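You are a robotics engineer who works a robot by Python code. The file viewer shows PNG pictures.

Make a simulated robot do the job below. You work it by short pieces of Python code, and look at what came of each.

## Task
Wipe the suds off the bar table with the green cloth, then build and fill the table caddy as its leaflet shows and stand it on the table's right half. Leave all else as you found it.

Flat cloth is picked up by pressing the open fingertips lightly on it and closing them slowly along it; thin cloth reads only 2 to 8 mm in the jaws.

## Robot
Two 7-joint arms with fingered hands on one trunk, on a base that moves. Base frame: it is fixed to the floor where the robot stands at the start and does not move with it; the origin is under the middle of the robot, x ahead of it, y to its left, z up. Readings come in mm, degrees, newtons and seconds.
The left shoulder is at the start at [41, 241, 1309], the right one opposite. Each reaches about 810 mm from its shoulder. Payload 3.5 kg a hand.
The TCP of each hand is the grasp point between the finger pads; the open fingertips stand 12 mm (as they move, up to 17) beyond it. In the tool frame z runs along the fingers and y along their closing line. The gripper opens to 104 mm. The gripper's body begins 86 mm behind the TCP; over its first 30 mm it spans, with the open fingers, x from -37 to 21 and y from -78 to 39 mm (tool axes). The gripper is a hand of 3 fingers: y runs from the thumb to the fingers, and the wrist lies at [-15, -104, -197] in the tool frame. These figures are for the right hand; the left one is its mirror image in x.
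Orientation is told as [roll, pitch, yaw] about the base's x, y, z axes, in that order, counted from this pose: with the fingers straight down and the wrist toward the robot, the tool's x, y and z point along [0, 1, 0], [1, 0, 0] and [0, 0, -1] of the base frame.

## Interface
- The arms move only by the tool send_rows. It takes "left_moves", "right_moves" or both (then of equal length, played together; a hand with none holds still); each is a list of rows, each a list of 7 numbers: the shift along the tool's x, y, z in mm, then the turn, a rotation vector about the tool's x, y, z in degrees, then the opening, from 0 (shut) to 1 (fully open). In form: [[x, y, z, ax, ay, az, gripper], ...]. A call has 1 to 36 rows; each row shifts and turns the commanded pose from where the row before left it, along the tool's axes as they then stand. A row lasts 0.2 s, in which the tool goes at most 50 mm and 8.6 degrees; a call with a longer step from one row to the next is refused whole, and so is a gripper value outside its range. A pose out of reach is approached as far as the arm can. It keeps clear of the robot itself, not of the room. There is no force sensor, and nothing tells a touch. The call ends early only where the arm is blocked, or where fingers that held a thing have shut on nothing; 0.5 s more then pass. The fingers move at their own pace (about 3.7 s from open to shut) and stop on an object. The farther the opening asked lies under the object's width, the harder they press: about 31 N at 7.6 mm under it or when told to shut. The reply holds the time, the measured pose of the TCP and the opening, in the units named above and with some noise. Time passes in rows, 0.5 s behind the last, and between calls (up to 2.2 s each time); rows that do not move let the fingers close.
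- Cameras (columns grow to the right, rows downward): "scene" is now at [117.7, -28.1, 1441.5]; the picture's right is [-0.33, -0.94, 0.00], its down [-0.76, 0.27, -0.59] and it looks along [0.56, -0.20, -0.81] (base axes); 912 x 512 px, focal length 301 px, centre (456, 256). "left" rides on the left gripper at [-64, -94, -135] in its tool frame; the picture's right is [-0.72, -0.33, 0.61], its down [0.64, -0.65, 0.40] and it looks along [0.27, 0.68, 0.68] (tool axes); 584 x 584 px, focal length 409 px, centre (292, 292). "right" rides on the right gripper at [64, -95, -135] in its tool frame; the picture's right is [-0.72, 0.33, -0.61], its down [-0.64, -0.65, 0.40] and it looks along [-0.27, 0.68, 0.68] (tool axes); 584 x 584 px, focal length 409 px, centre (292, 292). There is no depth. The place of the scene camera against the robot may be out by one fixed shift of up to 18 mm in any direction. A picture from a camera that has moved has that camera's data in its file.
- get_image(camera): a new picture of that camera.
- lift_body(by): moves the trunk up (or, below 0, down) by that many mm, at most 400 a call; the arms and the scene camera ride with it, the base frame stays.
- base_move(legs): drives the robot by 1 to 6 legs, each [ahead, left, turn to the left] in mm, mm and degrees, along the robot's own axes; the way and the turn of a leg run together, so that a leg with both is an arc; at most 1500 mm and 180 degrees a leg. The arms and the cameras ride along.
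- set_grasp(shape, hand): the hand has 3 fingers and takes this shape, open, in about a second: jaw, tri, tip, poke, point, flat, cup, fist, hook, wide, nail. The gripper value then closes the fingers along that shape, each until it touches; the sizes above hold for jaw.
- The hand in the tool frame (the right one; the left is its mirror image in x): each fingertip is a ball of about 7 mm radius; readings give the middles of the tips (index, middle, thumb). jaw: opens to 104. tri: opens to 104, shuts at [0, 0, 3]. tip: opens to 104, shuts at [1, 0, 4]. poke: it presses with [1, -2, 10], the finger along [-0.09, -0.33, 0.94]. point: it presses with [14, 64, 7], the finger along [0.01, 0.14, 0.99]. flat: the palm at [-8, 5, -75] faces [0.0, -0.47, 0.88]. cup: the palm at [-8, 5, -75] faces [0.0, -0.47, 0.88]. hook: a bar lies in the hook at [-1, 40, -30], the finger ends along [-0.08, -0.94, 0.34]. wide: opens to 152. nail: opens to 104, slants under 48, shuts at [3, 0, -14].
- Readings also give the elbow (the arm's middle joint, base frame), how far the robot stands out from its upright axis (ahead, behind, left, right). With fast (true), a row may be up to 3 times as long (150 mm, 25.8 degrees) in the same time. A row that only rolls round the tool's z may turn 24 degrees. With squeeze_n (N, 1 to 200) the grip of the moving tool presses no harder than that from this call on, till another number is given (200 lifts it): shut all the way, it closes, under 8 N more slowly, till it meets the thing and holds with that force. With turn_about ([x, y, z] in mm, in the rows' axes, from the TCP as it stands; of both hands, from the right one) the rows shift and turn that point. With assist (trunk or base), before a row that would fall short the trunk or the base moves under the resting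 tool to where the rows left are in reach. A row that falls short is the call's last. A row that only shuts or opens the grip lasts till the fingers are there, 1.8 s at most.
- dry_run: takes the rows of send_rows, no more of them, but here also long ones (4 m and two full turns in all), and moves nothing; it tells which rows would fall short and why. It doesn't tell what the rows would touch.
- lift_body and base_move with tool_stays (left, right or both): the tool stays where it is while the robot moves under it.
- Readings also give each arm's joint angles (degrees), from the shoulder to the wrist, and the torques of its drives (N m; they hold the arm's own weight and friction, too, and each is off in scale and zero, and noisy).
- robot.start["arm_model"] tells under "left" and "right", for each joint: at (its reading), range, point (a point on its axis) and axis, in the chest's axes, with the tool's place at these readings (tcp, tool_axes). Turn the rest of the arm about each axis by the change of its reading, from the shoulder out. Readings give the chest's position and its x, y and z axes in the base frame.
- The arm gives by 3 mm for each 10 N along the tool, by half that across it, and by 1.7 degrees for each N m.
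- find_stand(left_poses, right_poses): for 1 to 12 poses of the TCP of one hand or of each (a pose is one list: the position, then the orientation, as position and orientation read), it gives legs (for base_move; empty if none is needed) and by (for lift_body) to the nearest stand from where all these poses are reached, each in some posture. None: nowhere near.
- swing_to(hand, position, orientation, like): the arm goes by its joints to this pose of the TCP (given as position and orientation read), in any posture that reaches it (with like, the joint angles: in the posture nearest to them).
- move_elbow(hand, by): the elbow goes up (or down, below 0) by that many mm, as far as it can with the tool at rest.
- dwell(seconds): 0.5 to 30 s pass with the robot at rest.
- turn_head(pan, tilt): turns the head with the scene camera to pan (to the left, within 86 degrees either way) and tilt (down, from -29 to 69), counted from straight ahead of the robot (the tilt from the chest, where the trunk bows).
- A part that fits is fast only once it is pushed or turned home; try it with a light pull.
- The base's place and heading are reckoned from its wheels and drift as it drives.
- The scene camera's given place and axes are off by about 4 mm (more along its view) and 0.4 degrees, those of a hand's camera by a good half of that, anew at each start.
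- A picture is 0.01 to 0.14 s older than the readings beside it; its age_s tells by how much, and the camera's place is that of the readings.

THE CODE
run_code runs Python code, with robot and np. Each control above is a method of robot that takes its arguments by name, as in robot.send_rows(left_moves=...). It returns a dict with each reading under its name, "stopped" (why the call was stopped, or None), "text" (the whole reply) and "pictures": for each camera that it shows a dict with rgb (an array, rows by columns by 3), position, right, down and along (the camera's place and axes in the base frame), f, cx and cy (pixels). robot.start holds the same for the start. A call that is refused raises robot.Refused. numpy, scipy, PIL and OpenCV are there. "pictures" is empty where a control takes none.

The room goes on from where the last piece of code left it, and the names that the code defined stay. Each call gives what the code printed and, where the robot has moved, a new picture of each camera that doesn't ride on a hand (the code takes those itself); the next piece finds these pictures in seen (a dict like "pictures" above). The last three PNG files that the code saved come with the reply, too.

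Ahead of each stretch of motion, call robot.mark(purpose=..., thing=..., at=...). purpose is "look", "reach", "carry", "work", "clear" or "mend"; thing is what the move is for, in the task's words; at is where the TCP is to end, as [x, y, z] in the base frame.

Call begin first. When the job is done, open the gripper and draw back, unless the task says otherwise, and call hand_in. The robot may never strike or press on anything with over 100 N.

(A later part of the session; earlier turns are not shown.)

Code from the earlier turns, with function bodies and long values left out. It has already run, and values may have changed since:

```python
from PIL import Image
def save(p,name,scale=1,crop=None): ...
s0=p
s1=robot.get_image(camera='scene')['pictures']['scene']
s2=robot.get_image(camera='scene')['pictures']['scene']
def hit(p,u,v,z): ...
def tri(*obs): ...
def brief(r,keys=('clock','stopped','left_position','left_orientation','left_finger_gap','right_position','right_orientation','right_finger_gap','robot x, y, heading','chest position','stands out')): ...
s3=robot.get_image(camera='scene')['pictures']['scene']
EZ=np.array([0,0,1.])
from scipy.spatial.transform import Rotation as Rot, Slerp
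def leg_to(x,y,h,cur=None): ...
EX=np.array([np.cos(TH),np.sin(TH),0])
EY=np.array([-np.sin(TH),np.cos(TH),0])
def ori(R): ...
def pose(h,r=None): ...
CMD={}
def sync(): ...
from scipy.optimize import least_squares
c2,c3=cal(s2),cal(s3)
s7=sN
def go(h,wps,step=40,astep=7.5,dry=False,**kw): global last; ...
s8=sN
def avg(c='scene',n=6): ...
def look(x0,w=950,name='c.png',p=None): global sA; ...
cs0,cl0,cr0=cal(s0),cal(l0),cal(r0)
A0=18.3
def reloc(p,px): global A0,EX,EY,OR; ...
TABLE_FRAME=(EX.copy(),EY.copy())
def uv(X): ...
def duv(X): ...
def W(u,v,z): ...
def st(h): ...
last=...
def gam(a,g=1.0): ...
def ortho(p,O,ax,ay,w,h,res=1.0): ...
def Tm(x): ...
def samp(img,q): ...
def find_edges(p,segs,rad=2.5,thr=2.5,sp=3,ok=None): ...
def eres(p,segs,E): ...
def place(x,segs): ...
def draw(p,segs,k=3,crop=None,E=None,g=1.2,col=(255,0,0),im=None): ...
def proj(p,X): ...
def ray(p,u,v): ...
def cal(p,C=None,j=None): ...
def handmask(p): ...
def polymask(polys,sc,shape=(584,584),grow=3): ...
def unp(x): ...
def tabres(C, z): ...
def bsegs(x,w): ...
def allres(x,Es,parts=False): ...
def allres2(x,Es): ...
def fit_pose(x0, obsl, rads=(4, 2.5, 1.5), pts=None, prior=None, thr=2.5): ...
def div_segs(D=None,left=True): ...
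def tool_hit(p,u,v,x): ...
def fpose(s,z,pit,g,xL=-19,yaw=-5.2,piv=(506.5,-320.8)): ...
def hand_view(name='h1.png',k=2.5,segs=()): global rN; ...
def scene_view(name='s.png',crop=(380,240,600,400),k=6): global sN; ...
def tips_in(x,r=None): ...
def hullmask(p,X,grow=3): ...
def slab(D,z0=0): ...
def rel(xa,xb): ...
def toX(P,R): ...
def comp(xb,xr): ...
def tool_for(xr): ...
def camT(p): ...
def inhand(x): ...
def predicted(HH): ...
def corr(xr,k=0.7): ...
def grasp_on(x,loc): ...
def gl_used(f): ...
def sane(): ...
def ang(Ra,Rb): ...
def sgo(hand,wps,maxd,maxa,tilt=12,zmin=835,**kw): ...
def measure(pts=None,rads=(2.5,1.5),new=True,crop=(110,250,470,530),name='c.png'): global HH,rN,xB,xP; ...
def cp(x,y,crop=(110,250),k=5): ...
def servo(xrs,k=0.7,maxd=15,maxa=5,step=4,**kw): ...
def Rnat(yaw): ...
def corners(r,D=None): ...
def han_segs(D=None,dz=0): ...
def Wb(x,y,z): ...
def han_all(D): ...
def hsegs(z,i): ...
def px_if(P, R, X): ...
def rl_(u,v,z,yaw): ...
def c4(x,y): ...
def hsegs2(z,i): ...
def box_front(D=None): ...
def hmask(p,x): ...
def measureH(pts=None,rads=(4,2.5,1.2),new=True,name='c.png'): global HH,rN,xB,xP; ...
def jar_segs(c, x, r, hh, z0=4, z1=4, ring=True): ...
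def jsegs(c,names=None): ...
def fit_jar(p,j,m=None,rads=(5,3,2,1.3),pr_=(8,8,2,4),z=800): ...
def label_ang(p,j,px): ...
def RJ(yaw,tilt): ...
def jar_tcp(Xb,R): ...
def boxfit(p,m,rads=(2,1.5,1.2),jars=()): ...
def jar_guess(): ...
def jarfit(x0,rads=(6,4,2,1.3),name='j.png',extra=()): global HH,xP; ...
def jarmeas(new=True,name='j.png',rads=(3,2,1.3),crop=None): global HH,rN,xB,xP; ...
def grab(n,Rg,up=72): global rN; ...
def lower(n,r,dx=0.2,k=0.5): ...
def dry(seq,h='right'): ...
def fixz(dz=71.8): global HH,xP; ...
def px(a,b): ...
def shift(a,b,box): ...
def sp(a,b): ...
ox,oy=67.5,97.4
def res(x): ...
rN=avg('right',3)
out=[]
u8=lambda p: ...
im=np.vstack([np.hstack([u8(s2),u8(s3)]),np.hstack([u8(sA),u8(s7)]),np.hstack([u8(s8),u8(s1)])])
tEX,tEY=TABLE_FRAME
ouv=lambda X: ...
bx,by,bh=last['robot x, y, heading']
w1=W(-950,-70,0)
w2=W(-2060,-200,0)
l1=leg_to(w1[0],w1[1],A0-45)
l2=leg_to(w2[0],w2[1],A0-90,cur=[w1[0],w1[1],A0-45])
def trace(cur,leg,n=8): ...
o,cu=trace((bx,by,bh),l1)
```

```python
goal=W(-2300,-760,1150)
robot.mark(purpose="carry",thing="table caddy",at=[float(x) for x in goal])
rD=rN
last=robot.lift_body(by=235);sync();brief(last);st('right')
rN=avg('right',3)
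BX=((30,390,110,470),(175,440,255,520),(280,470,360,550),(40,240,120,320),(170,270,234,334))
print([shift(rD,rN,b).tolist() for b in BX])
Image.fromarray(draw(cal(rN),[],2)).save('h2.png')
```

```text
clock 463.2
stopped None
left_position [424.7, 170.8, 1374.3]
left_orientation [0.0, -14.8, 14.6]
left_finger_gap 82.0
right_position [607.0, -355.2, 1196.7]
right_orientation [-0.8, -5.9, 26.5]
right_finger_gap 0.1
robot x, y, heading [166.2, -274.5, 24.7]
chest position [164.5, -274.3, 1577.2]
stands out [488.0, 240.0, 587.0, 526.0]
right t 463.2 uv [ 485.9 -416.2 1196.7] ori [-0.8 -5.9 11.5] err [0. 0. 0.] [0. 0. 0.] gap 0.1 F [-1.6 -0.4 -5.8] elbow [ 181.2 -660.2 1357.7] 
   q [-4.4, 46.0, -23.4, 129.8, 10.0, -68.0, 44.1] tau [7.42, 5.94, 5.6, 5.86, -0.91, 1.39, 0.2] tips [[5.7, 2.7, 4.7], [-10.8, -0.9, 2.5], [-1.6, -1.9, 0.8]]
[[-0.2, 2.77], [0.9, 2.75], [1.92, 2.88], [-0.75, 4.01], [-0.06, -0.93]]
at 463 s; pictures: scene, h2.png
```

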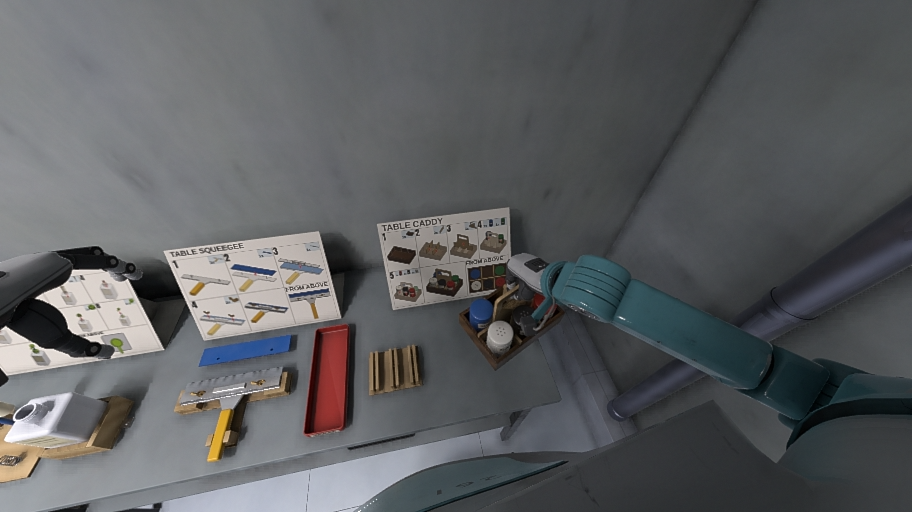

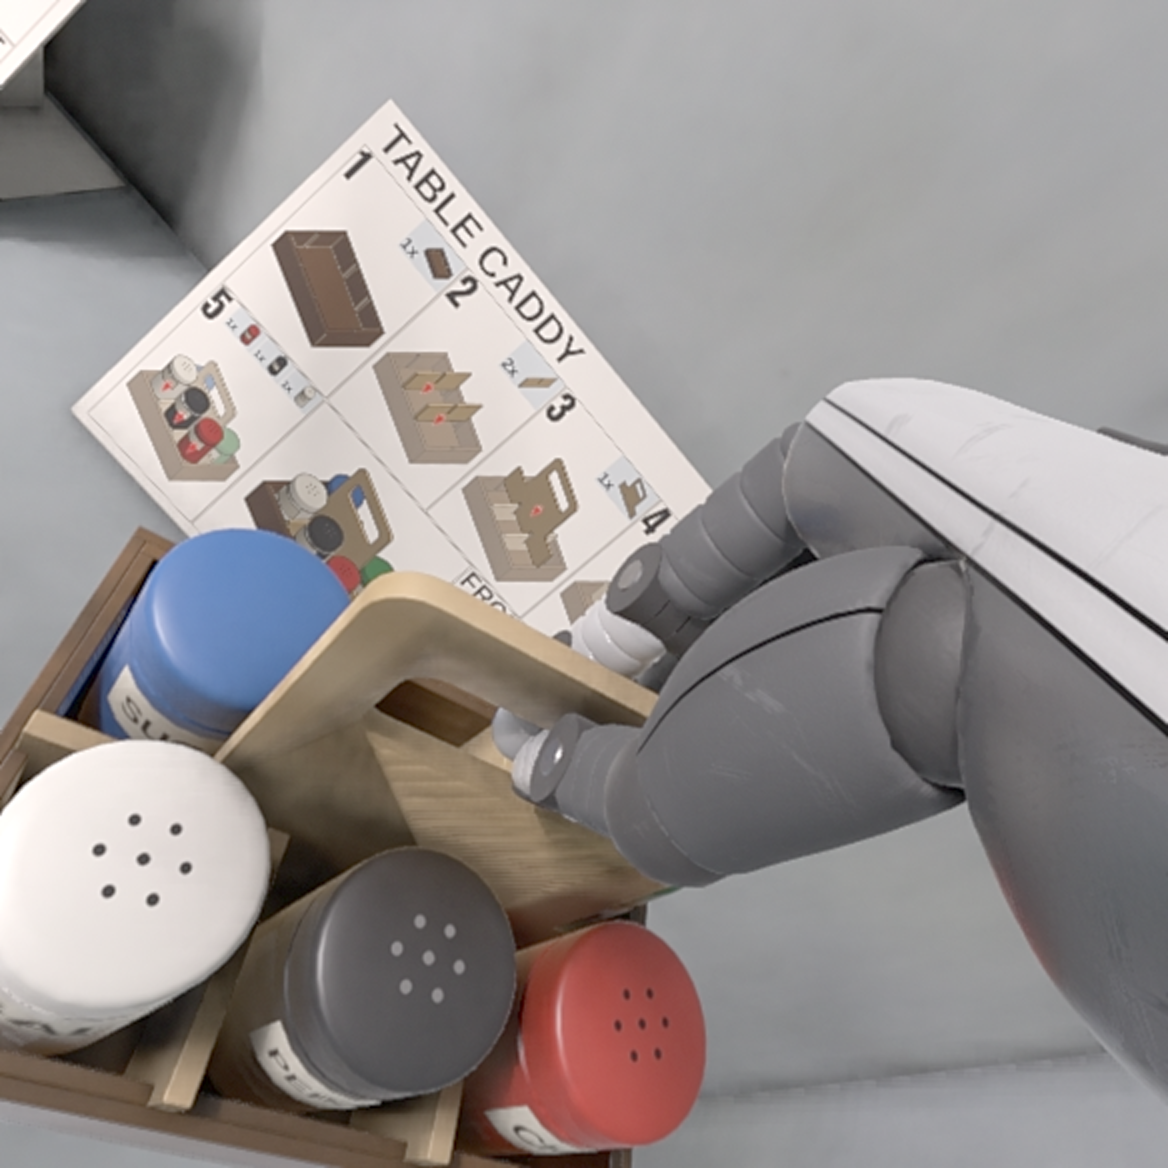

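```python
sLeave=avg('scene',4)
def ortho_top(p,O,ex,ey,u1,v1,w,h,z,k):
    return gam(ortho(cal(p),np.array(O,float)+u1*ex+v1*ey+z*EZ,-ey,-ex,w,h,1/k),1.3)
try:
    a=ortho_top(s0,[0,0,0],tEX,tEY,950,700,1350,620,805,1.3)
except Exception as e:
    print(e); a=gam(ortho(cs0,950*tEX+700*tEY+805*EZ,-tEY,-tEX,1350,620,1/1.3),1.3)
b=ortho_top(sLeave,OR,EX,EY,950,700,1350,620,805,1.3)
Image.fromarray(np.vstack([a,b])).save('cmp.png')
```

```text
at 465 s; pictures: cmp.png
```

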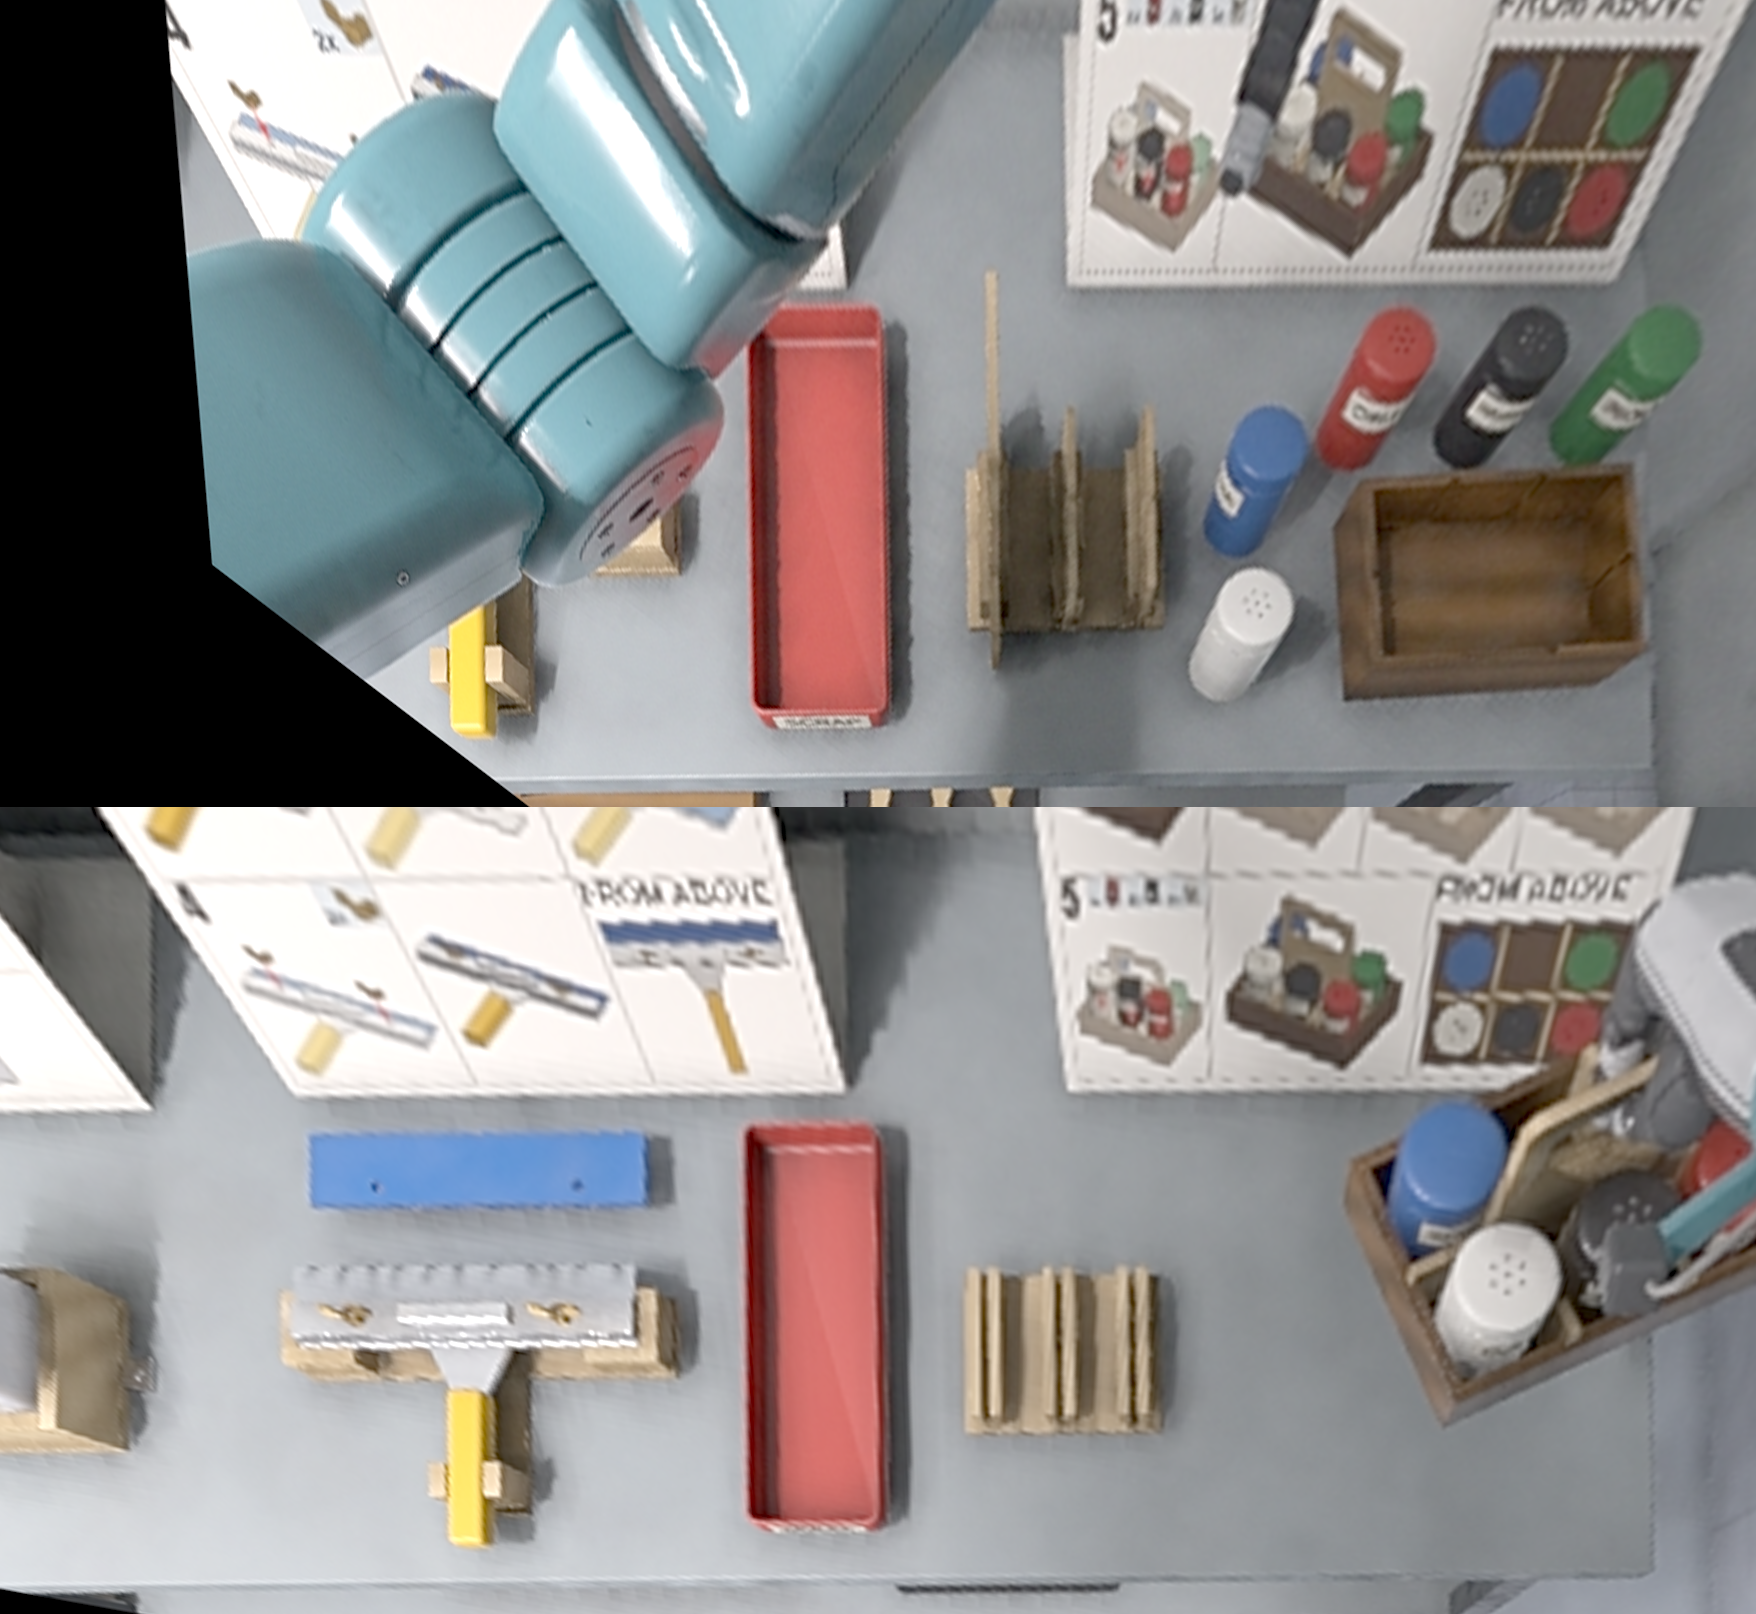

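```python
w1=W(-950,0,0)
l1=leg_to(w1[0],w1[1],A0-55);print(l1,trace(last['robot x, y, heading'],l1)[0])
rD=avg('right',2)
robot.mark(purpose="carry",thing="table caddy",at=[float(x) for x in goal])
last=robot.base_move(legs=[l1]);sync();brief(last);st('right')
rN=avg('right',3);sN=avg('scene',4)
print([shift(rD,rN,b).tolist() for b in BX])
Image.fromarray(draw(cal(rN),[],2)).save('h2.png')
```

```text
[-1095.0307705159482, -200.82687828152538, -64.69262944785045] [[-53.0, -262.0, 2.0], [-190.0, -282.0, -6.0], [-329.0, -281.0, -15.0], [-467.0, -262.0, -23.0], [-600.0, -223.0, -31.0], [-727.0, -165.0, -39.0], [-844.0, -90.0, -47.0], [-950.0, 0.0, -55.0]]
clock 471.5
stopped None
left_position [-361.3, -363.2, 1374.1]
left_orientation [0.0, -14.8, -53.7]
left_finger_gap 82.0
right_position [-785.6, -725.8, 1196.8]
right_orientation [-1.1, -5.9, -41.7]
right_finger_gap 0.1
robot x, y, heading [-874.4, -282.6, -44.1]
chest position [-872.6, -287.2, 1577.0]
stands out [488.0, 240.0, 586.0, 525.0]
right t 471.5 uv [-955.2 -413.5 1196.8] ori [ -1.1  -5.9 -56.7] err [0. 0. 0.] [0. 0. 0.] gap 0.1 F [-1.6  2.4 -4.5] elbow [-1294.6  -226.4  1356.7] 
   q [-4.0, 45.9, -23.7, 129.9, 9.9, -68.6, 43.9] tau [6.8, 5.62, 5.78, 5.62, -1.03, 1.43, 0.18] tips [[5.7, 2.7, 4.7], [-10.8, -0.9, 2.5], [-1.6, -1.5, 1.4]]
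[[1.09, 1.3], [1.34, -2.03], [0.84, -4.66], [-1.75, -0.66], [-0.25, 2.69]]
at 472 s; pictures: scene, h2.png
```

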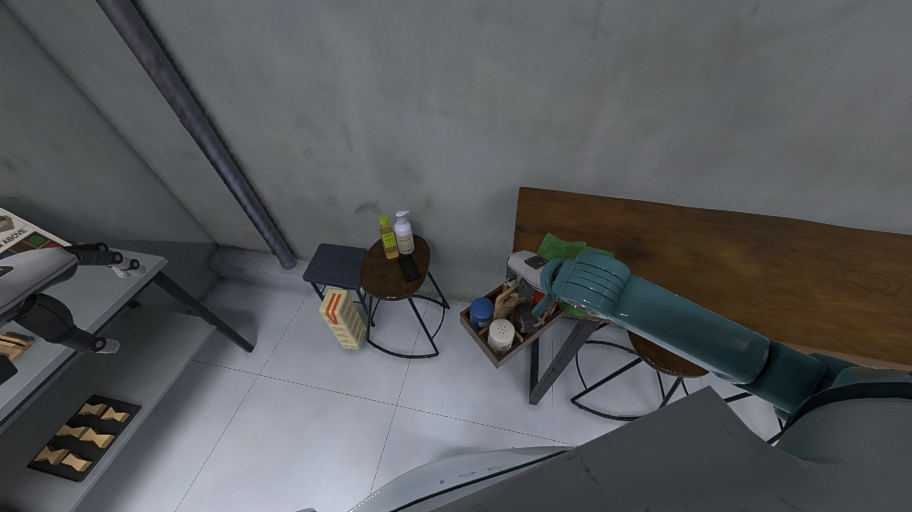

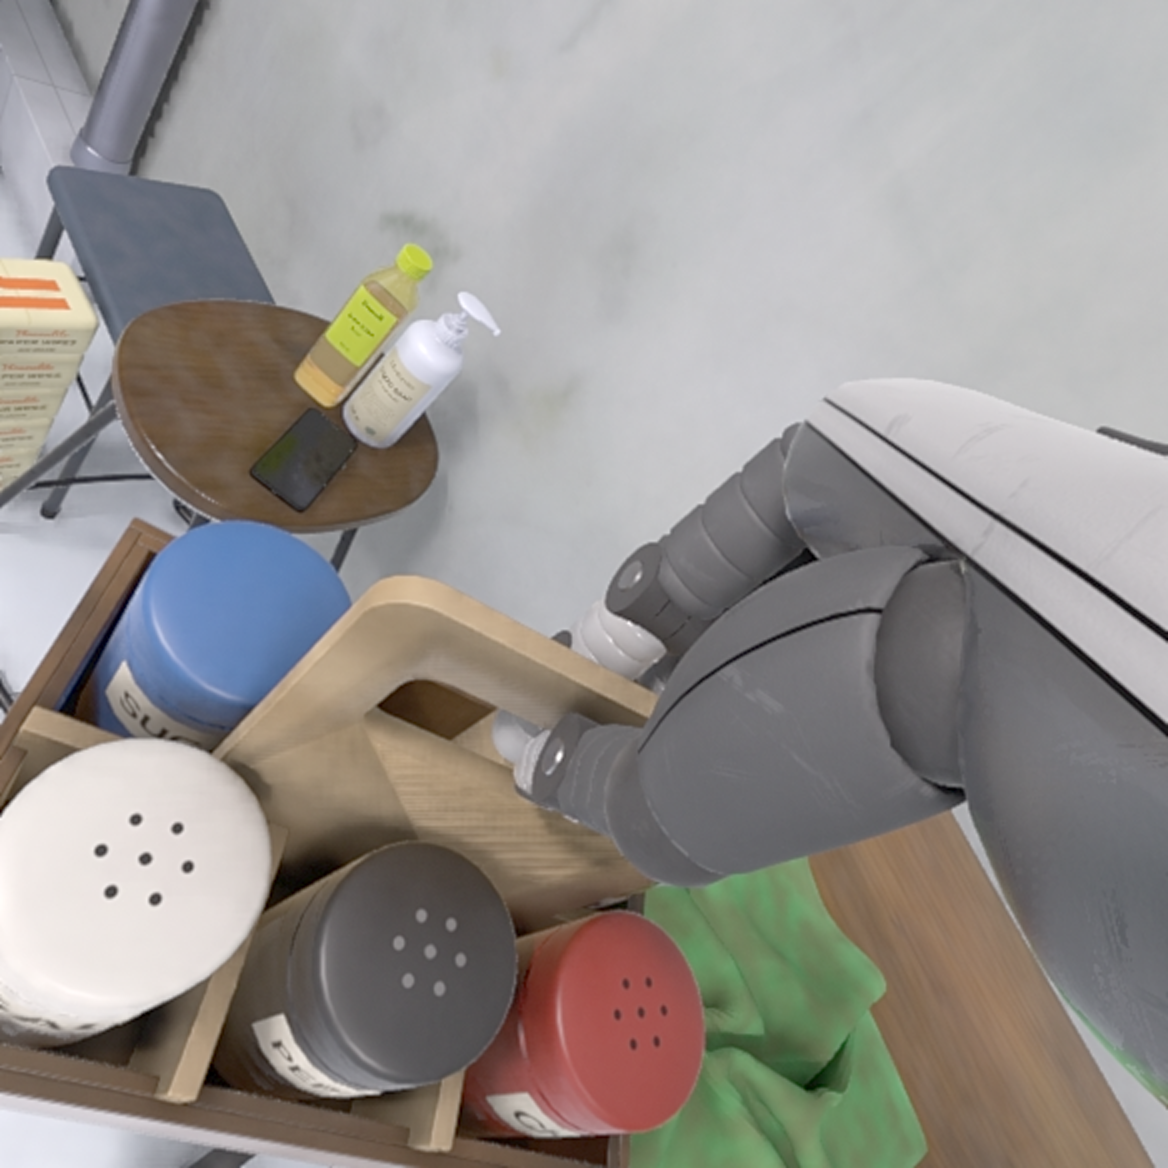

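```python
sN=avg('scene',4);c=cal(sN)
for a,b,z in ((520,187,1002),(514,250,1002),(700,207,1002),(905,234,1002),(800,345,1002),(905,363,1002),(610,318,1002),(534,403,0),(572,400,230),(630,418,230)):
    print((a,b),uv(hit(c,a,b,z)))
cur=last['robot x, y, heading'];print(uv(np.array([*cur[:2],0])),cur[2]-A0)
Prel=Rot.from_euler('z',-cur[2],degrees=True).apply(pose('right')[0]-[*cur[:2],0]);print(Prel)
for tgt in ((-2050,-130,-90),(-2000,-140,-100)):
    w2=W(tgt[0],tgt[1],0);l2=leg_to(w2[0],w2[1],A0+tgt[2]);print(l2)
    for u_,v_,h_ in trace(cur,l2)[0]:
        print((u_,v_,h_),(np.array([u_,v_,0])+Rot.from_euler('z',h_,degrees=True).apply(Prel)).round())
```

```text
(520, 187) [ -954.6 -1033.   1002. ]
(514, 250) [-956.4 -709.6 1002. ]
(700, 207) [-1585.8 -1042.   1002. ]
(905, 234) [-2196.1 -1028.5  1002. ]
(800, 345) [-1664.3  -536.9  1002. ]
(905, 363) [-1882.3  -535.6  1002. ]
(610, 318) [-1219.1  -522.4  1002. ]
(534, 403) [-1217.1  -568.1     0. ]
(572, 400) [-1344.4  -548.2   230. ]
(630, 418) [-1591.6  -522.6   230. ]
[-926.2   37.6    0. ] -59.10737055214955
[ 372.2 -256.5 1196.8]
[-139.48487573456404, -1141.63434886022, -30.892629447850453]
(-1059.0, -16.0, -63.0) [-1119.  -464.  1197.]
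(-1196.0, -61.0, -67.0) [-1287.  -504.  1197.]
(-1335.0, -96.0, -71.0) [-1456.  -531.  1197.]
(-1477.0, -122.0, -75.0) [-1628.  -548.  1197.]
(-1620.0, -139.0, -78.0) [-1793.  -556.  1197.]
(-1763.0, -146.0, -82.0) [-1965.  -550.  1197.]
(-1907.0, -143.0, -86.0) [-2137.  -532.  1197.]
(-2050.0, -130.0, -90.0) [-2306.  -502.  1197.]
[-20.51052701147789, -1111.6605321975676, -40.89262944785045]
(-1050.0, -26.0, -64.0) [-1117.  -473.  1197.]
(-1178.0, -79.0, -69.0) [-1284.  -518.  1197.]
(-1311.0, -119.0, -74.0) [-1455.  -547.  1197.]
(-1447.0, -148.0, -80.0) [-1635.  -559.  1197.]
(-1585.0, -165.0, -85.0) [-1808.  -558.  1197.]
(-1724.0, -169.0, -90.0) [-1980.  -541.  1197.]
(-1863.0, -161.0, -95.0) [-2151.  -509.  1197.]
(-2000.0, -140.0, -100.0) [-2317.  -462.  1197.]
at 472 s; pictures: none, as the robot has not moved
```

```python
w2=W(-2030,-140,0);l2=leg_to(w2[0],w2[1],A0-90);print(l2)
goal=W(-2295,-770,1147)
rD=avg('right',2)
robot.mark(purpose="carry",thing="table caddy",at=[float(x) for x in goal])
last=robot.base_move(legs=[l2]);sync();brief(last);st('right')
rN=avg('right',3);sN=avg('scene',4)
print([shift(rD,rN,b).tolist() for b in BX])
Image.fromarray(draw(cal(rN),[],2)).save('h2.png')
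lN=avg('left',3);Image.fromarray(draw(cal(lN),[],2)).save('l2.png')
```

```text
[-124.336537592152, -1124.8171250369846, -30.892629447850453]
clock 478.4
stopped None
left_position [-1491.7, -1080.4, 1374.1]
left_orientation [0.1, -14.8, -85.5]
left_finger_gap 82.0
right_position [-2042.0, -1167.0, 1197.2]
right_orientation [-1.2, -5.7, -73.4]
right_finger_gap 0.1
robot x, y, heading [-1886.9, -746.0, -75.5]
chest position [-1883.8, -746.1, 1577.4]
stands out [488.0, 240.0, 586.0, 525.0]
right t 478.4 uv [-2283.   -514.3  1197.2] ori [ -1.2  -5.7 -88.4] err [0. 0. 0.] [0. 0. 0.] gap 0.1 F [-0.4  3.1 -3.6] elbow [-2473.3  -176.4  1356. ] 
   q [-4.0, 45.9, -23.7, 129.9, 9.9, -68.6, 43.9] tau [6.68, 5.29, 5.42, 5.49, -0.97, 1.42, 0.14] tips [[5.7, 2.7, 4.7], [-10.4, -1.0, 1.4], [-1.4, -1.4, 1.0]]
[[2.15, 2.94], [2.9, -3.8], [2.36, -9.01], [-2.01, -2.38], [-3.69, 5.07]]
at 479 s; pictures: scene, h2.png, l2.png
```

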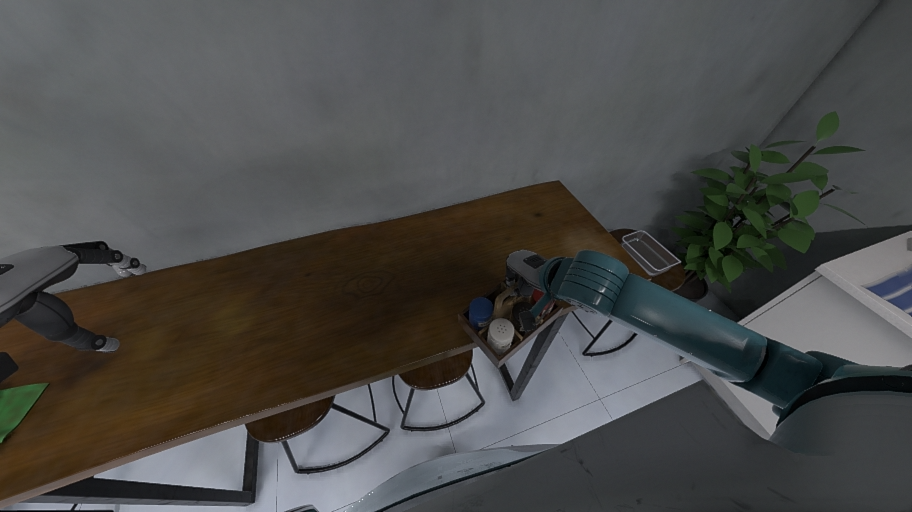

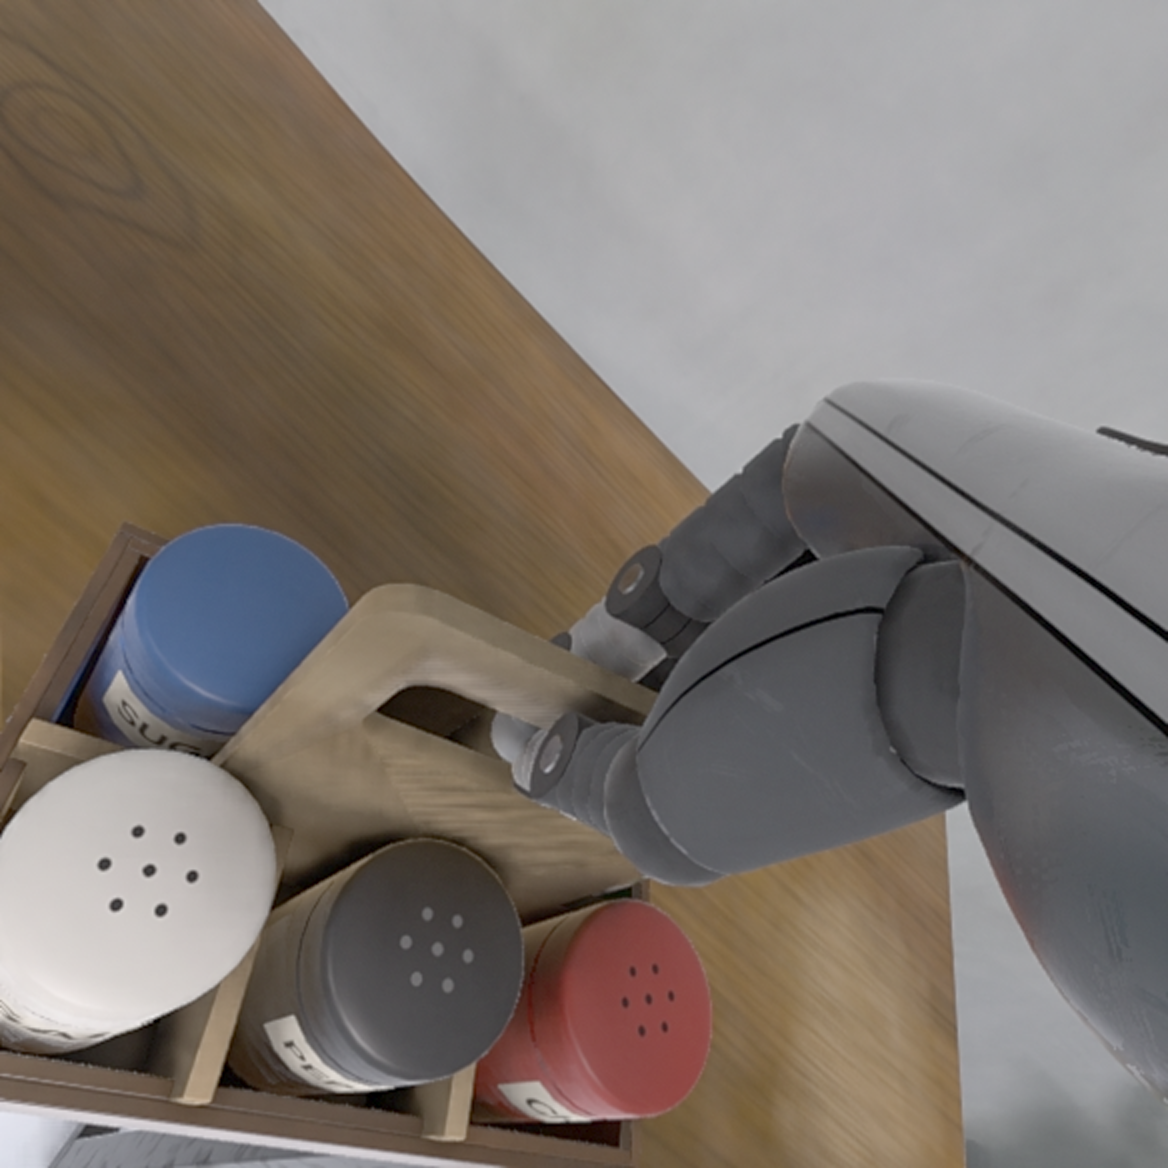

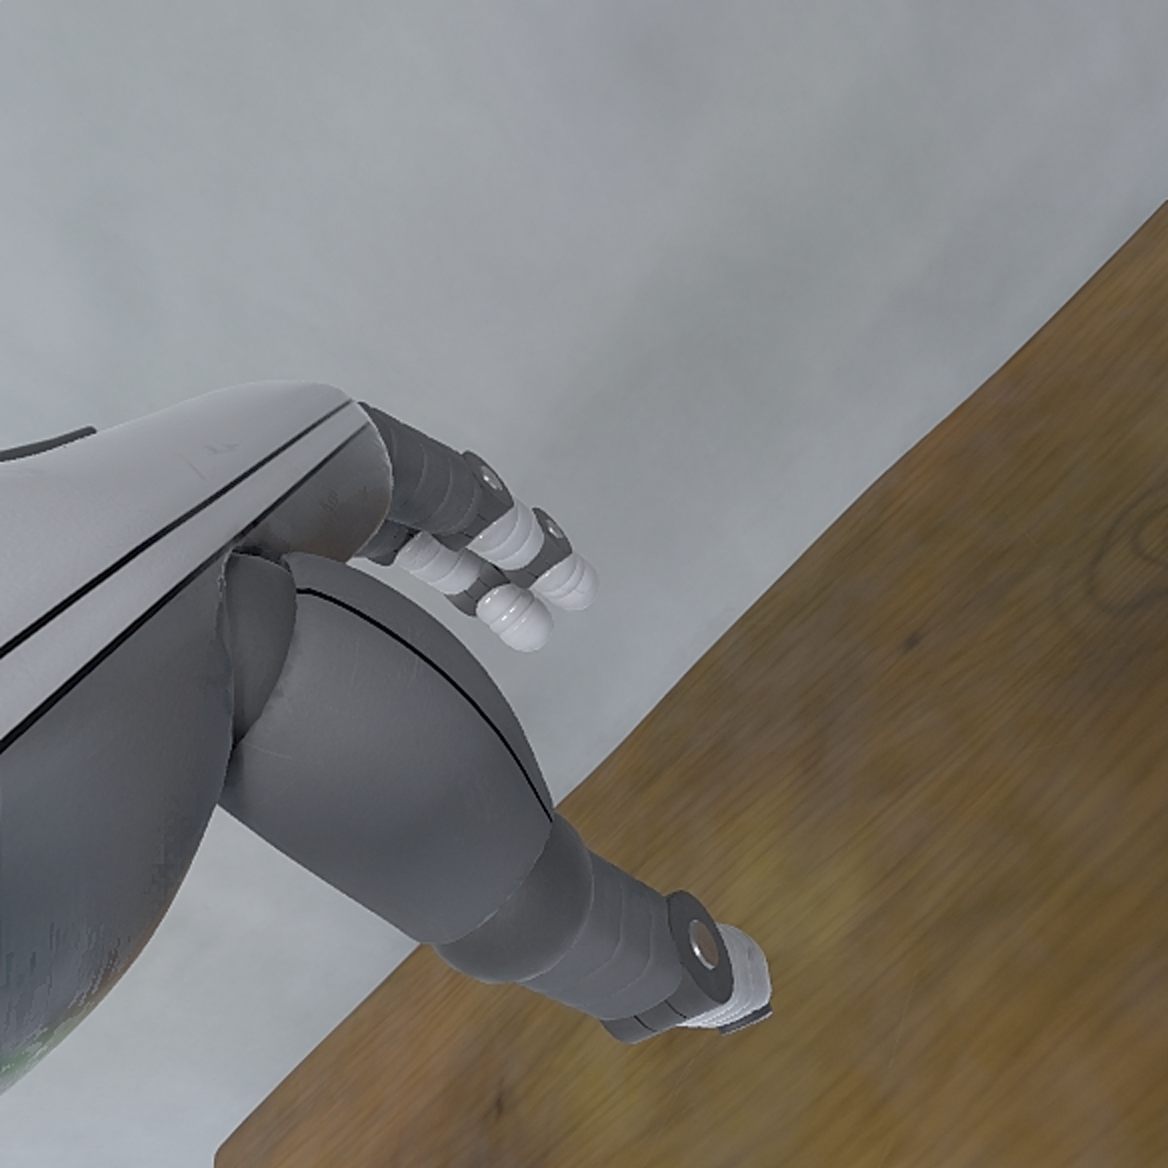

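```python
cs=cal(sN);cr=cal(rN)
for a,b,z in ((559,181,1002),(605,231,1002),(420,212,1002),(200,262,1002),(470,346,1002),(300,399,1002),(100,464,1002)):
    print((a,b),uv(hit(cs,a,b,z)))
pts=[(cs,(ox,oy,0),np.array([458,315.5])),(cs,(-ox,oy,0),np.array([498.5,362.5])),(cr,(ox,oy,0),np.array([124,523])/2),
     (cr,(-63,30.8,9.3),np.array([192,1101])/2),(cr,(-63,-30.8,9.3),np.array([450,1138])/2),(cr,(0,93,9.7),np.array([25,733])/2)]
def res(x):
    P,R=Tm(x);r=[proj(c,P+R@np.array(X,float))-u for c,X,u in pts]
    T=R.T@(pose('right')[0]-P)
    return np.r_[np.concatenate(r),(T[0])/2,(T[2]-95)/2]
P_=uv(pose('right')[0])
s=least_squares(res,[P_[0],P_[1],P_[2]-95,0,0,-73]);xC=s.x;print(xC.round(1),s.fun.round(1))
P,R=Tm(xC);print('tcp in box',(R.T@(pose('right')[0]-P)).round(1))
print('bottom corners z',[round((P+R@[a*ox,b*oy,-49])[2],1) for a in (1,-1) for b in (1,-1)])
im=gam(ortho(cs,W(-1100,-1100,1002),-EX,EY,1750,650,1/1.05),1.8);Image.fromarray(im).save('t.png')
save({'rgb':gam(sN['rgb'],1.8)},'s.png',7,(430,240,600,380))
print('knot',tri([(cs,(367,286)),(cr,(34,64))]) if False else (uv(hit(cs,367,286,1002)),uv(hit(cr,34,64,1002))))
```

```text
(559, 181) [-2766.  -1021.1  1002. ]
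(605, 231) [-2756.9  -734.3  1002. ]
(420, 212) [-2213.  -1036.2  1002. ]
(200, 262) [-1529.4 -1050.8  1002. ]
(470, 346) [-2193.7  -522.8  1002. ]
(300, 399) [-1800.2  -539.7  1002. ]
(100, 464) [-1432.8  -550.3  1002. ]
[-2291.8  -525.3  1105.9    -5.7    -4.1   -72.4] [ 1.  -0.7  1.2  0.8  0.3  0.2  0.6 -0.5 -0.8  0.1 -0.6  0.2 -0.6 -1.3]
tcp in box [-1.3  2.5 92.3]
bottom corners z [np.float64(1052.4), np.float64(1071.8), np.float64(1042.8), np.float64(1062.1)]
knot (array([-1987.4,  -787.7,  1002. ]), array([-1991.5,  -791.3,  1002. ]))
at 479 s; pictures: t.png, s.png
```

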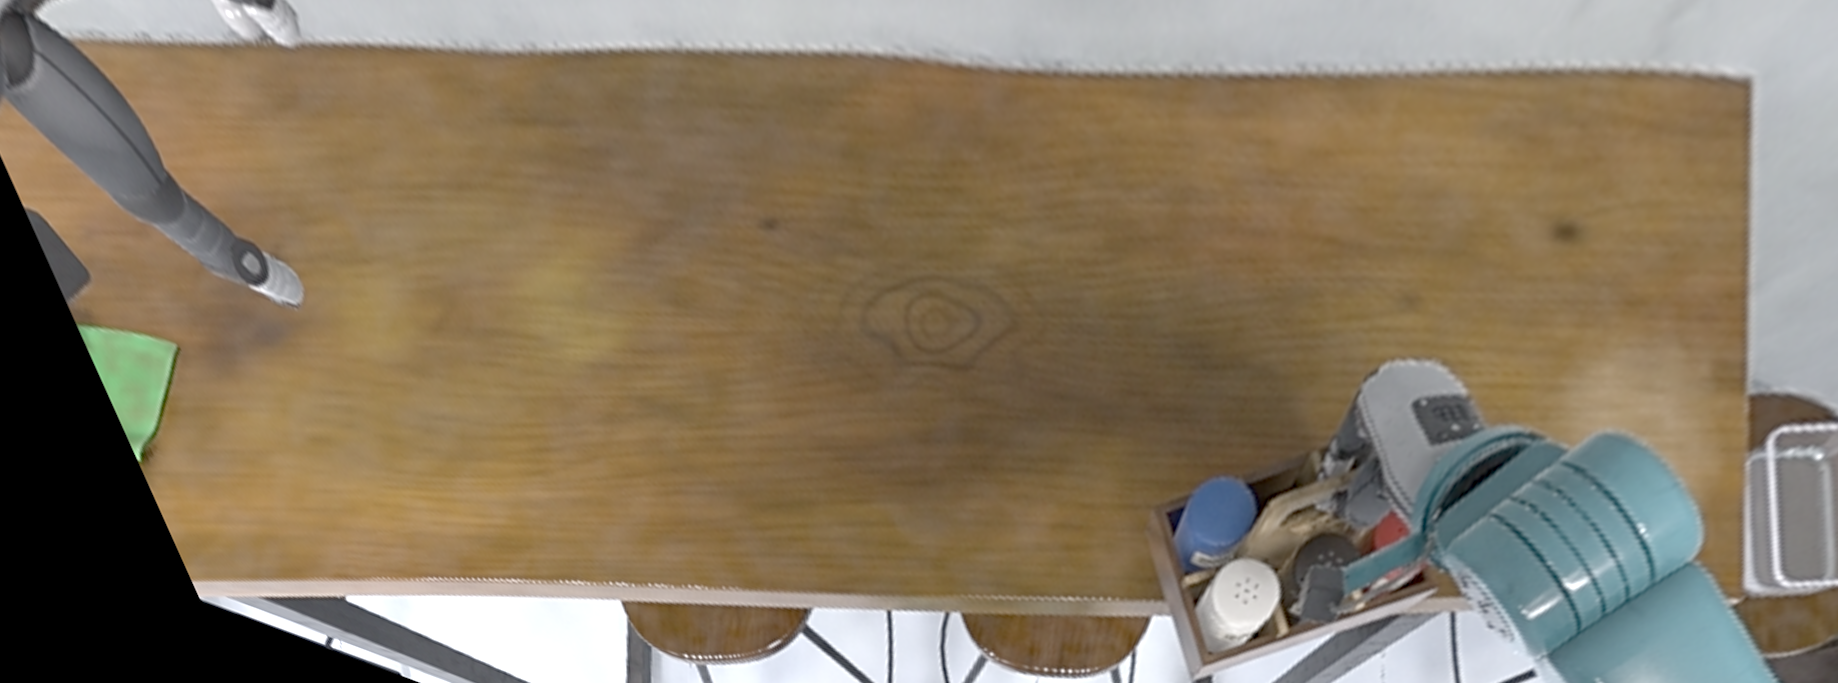

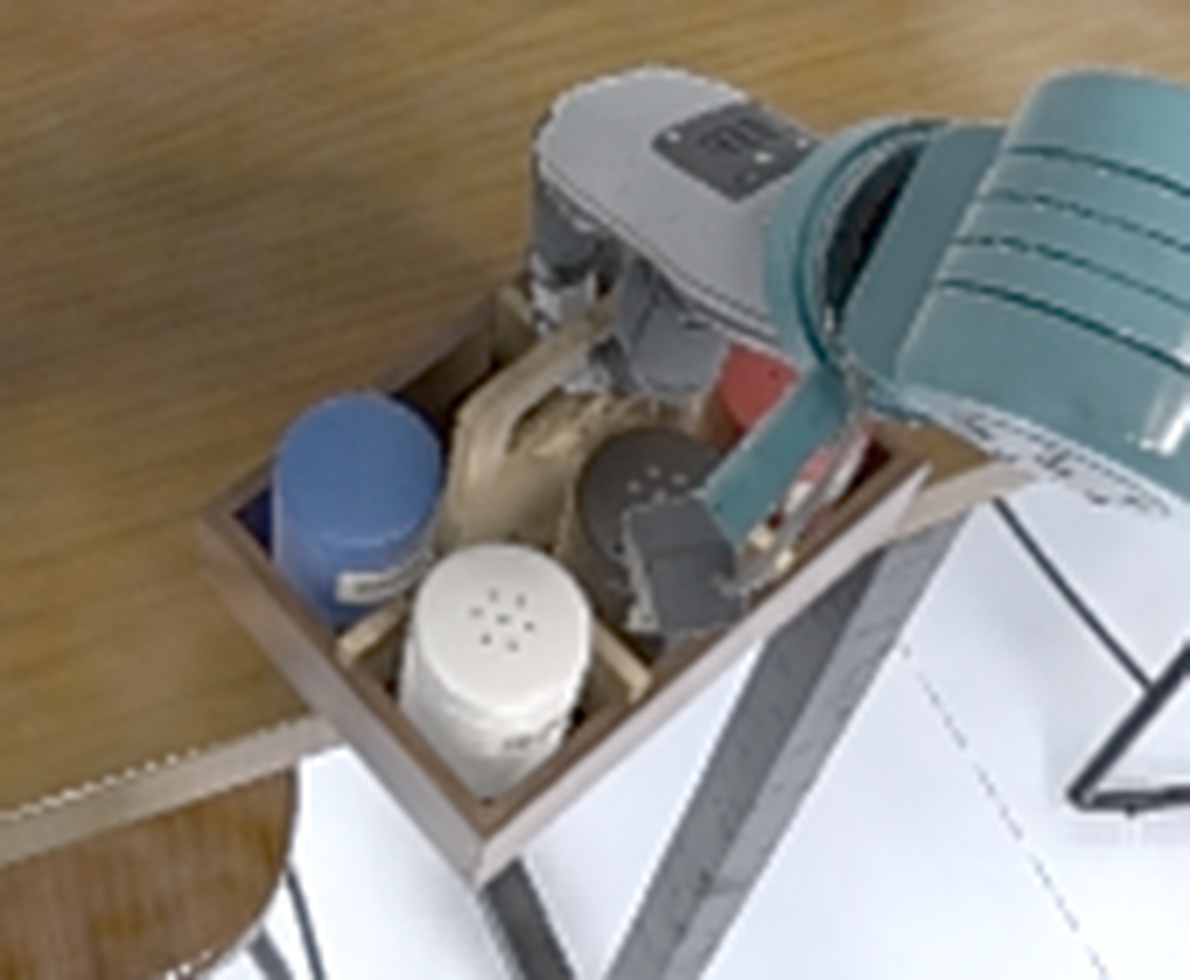

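```python
Pc,Rc=CMD['right']
Pb_,Rb_=Tm(xC)
ax=np.cross(Rb_[:,2],[0,0,1]);Dt=Rot.from_rotvec(0.6*ax).as_matrix()
Rset=Rot.from_euler('z',-18.5,degrees=True).as_matrix()@Dt@Rc
print(ori(Rset),np.degrees(np.arccos(-Rset[2,2])))
Pset=W(-2298,-765,1141.5)
from scipy.spatial.transform import Slerp
sl=Slerp([0,1],Rot.from_matrix([Rc,Rset]))
wps=[]
N=12
for i in range(1,N+1):
    t=i/N;sm=t*t*(3-2*t)
    Pw=Pc+(Pset-Pc)*sm;Pw[2]=Pc[2]+(1168-Pc[2])*t**3
    wps.append((Pw,sl(sm).as_matrix(),0.0,45))
wps+=[(Pset+[0,0,16],Rset,0.0,5.5),(Pset,Rset,0.0,2.7)]
d=go('right',wps,dry=True);print(d)
assert d.startswith('every row')
robot.mark(purpose="carry",thing="table caddy",at=[float(x) for x in Pset])
ok=sgo('right',wps,270,22,tilt=12,zmin=1138);st('right')
rN=avg('right',3);sN=avg('scene',4)
Image.fromarray(draw(cal(rN),[],2)).save('h2.png')
save({'rgb':gam(sN['rgb'],1.8)},'s.png',7,(400,180,570,320))
```

```text
[  1.4  -2.4 -92.1] 2.7966290897459625
every row is in reach n=20
right t 484.6 uv [-2297.1  -765.1  1142.6] ori [   1.7   -2.3 -107.2] err [ 0.9 -0.1  1.1] [ 0.  -0.3 -0.1] gap 0.1 F [ 0.3  4.8 -0.7] elbow [-2334.   -376.3  1368.7] 
   q [41.0, 15.1, -28.8, 54.4, 7.8, -53.9, 37.7] tau [16.16, 1.13, 3.12, 5.98, -0.52, 1.54, 0.16] tips [[7.2, 1.5, 3.2], [-10.4, -1.0, 1.4], [-0.6, -1.3, 1.4]]
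at 485 s; pictures: scene, h2.png, s.png
```

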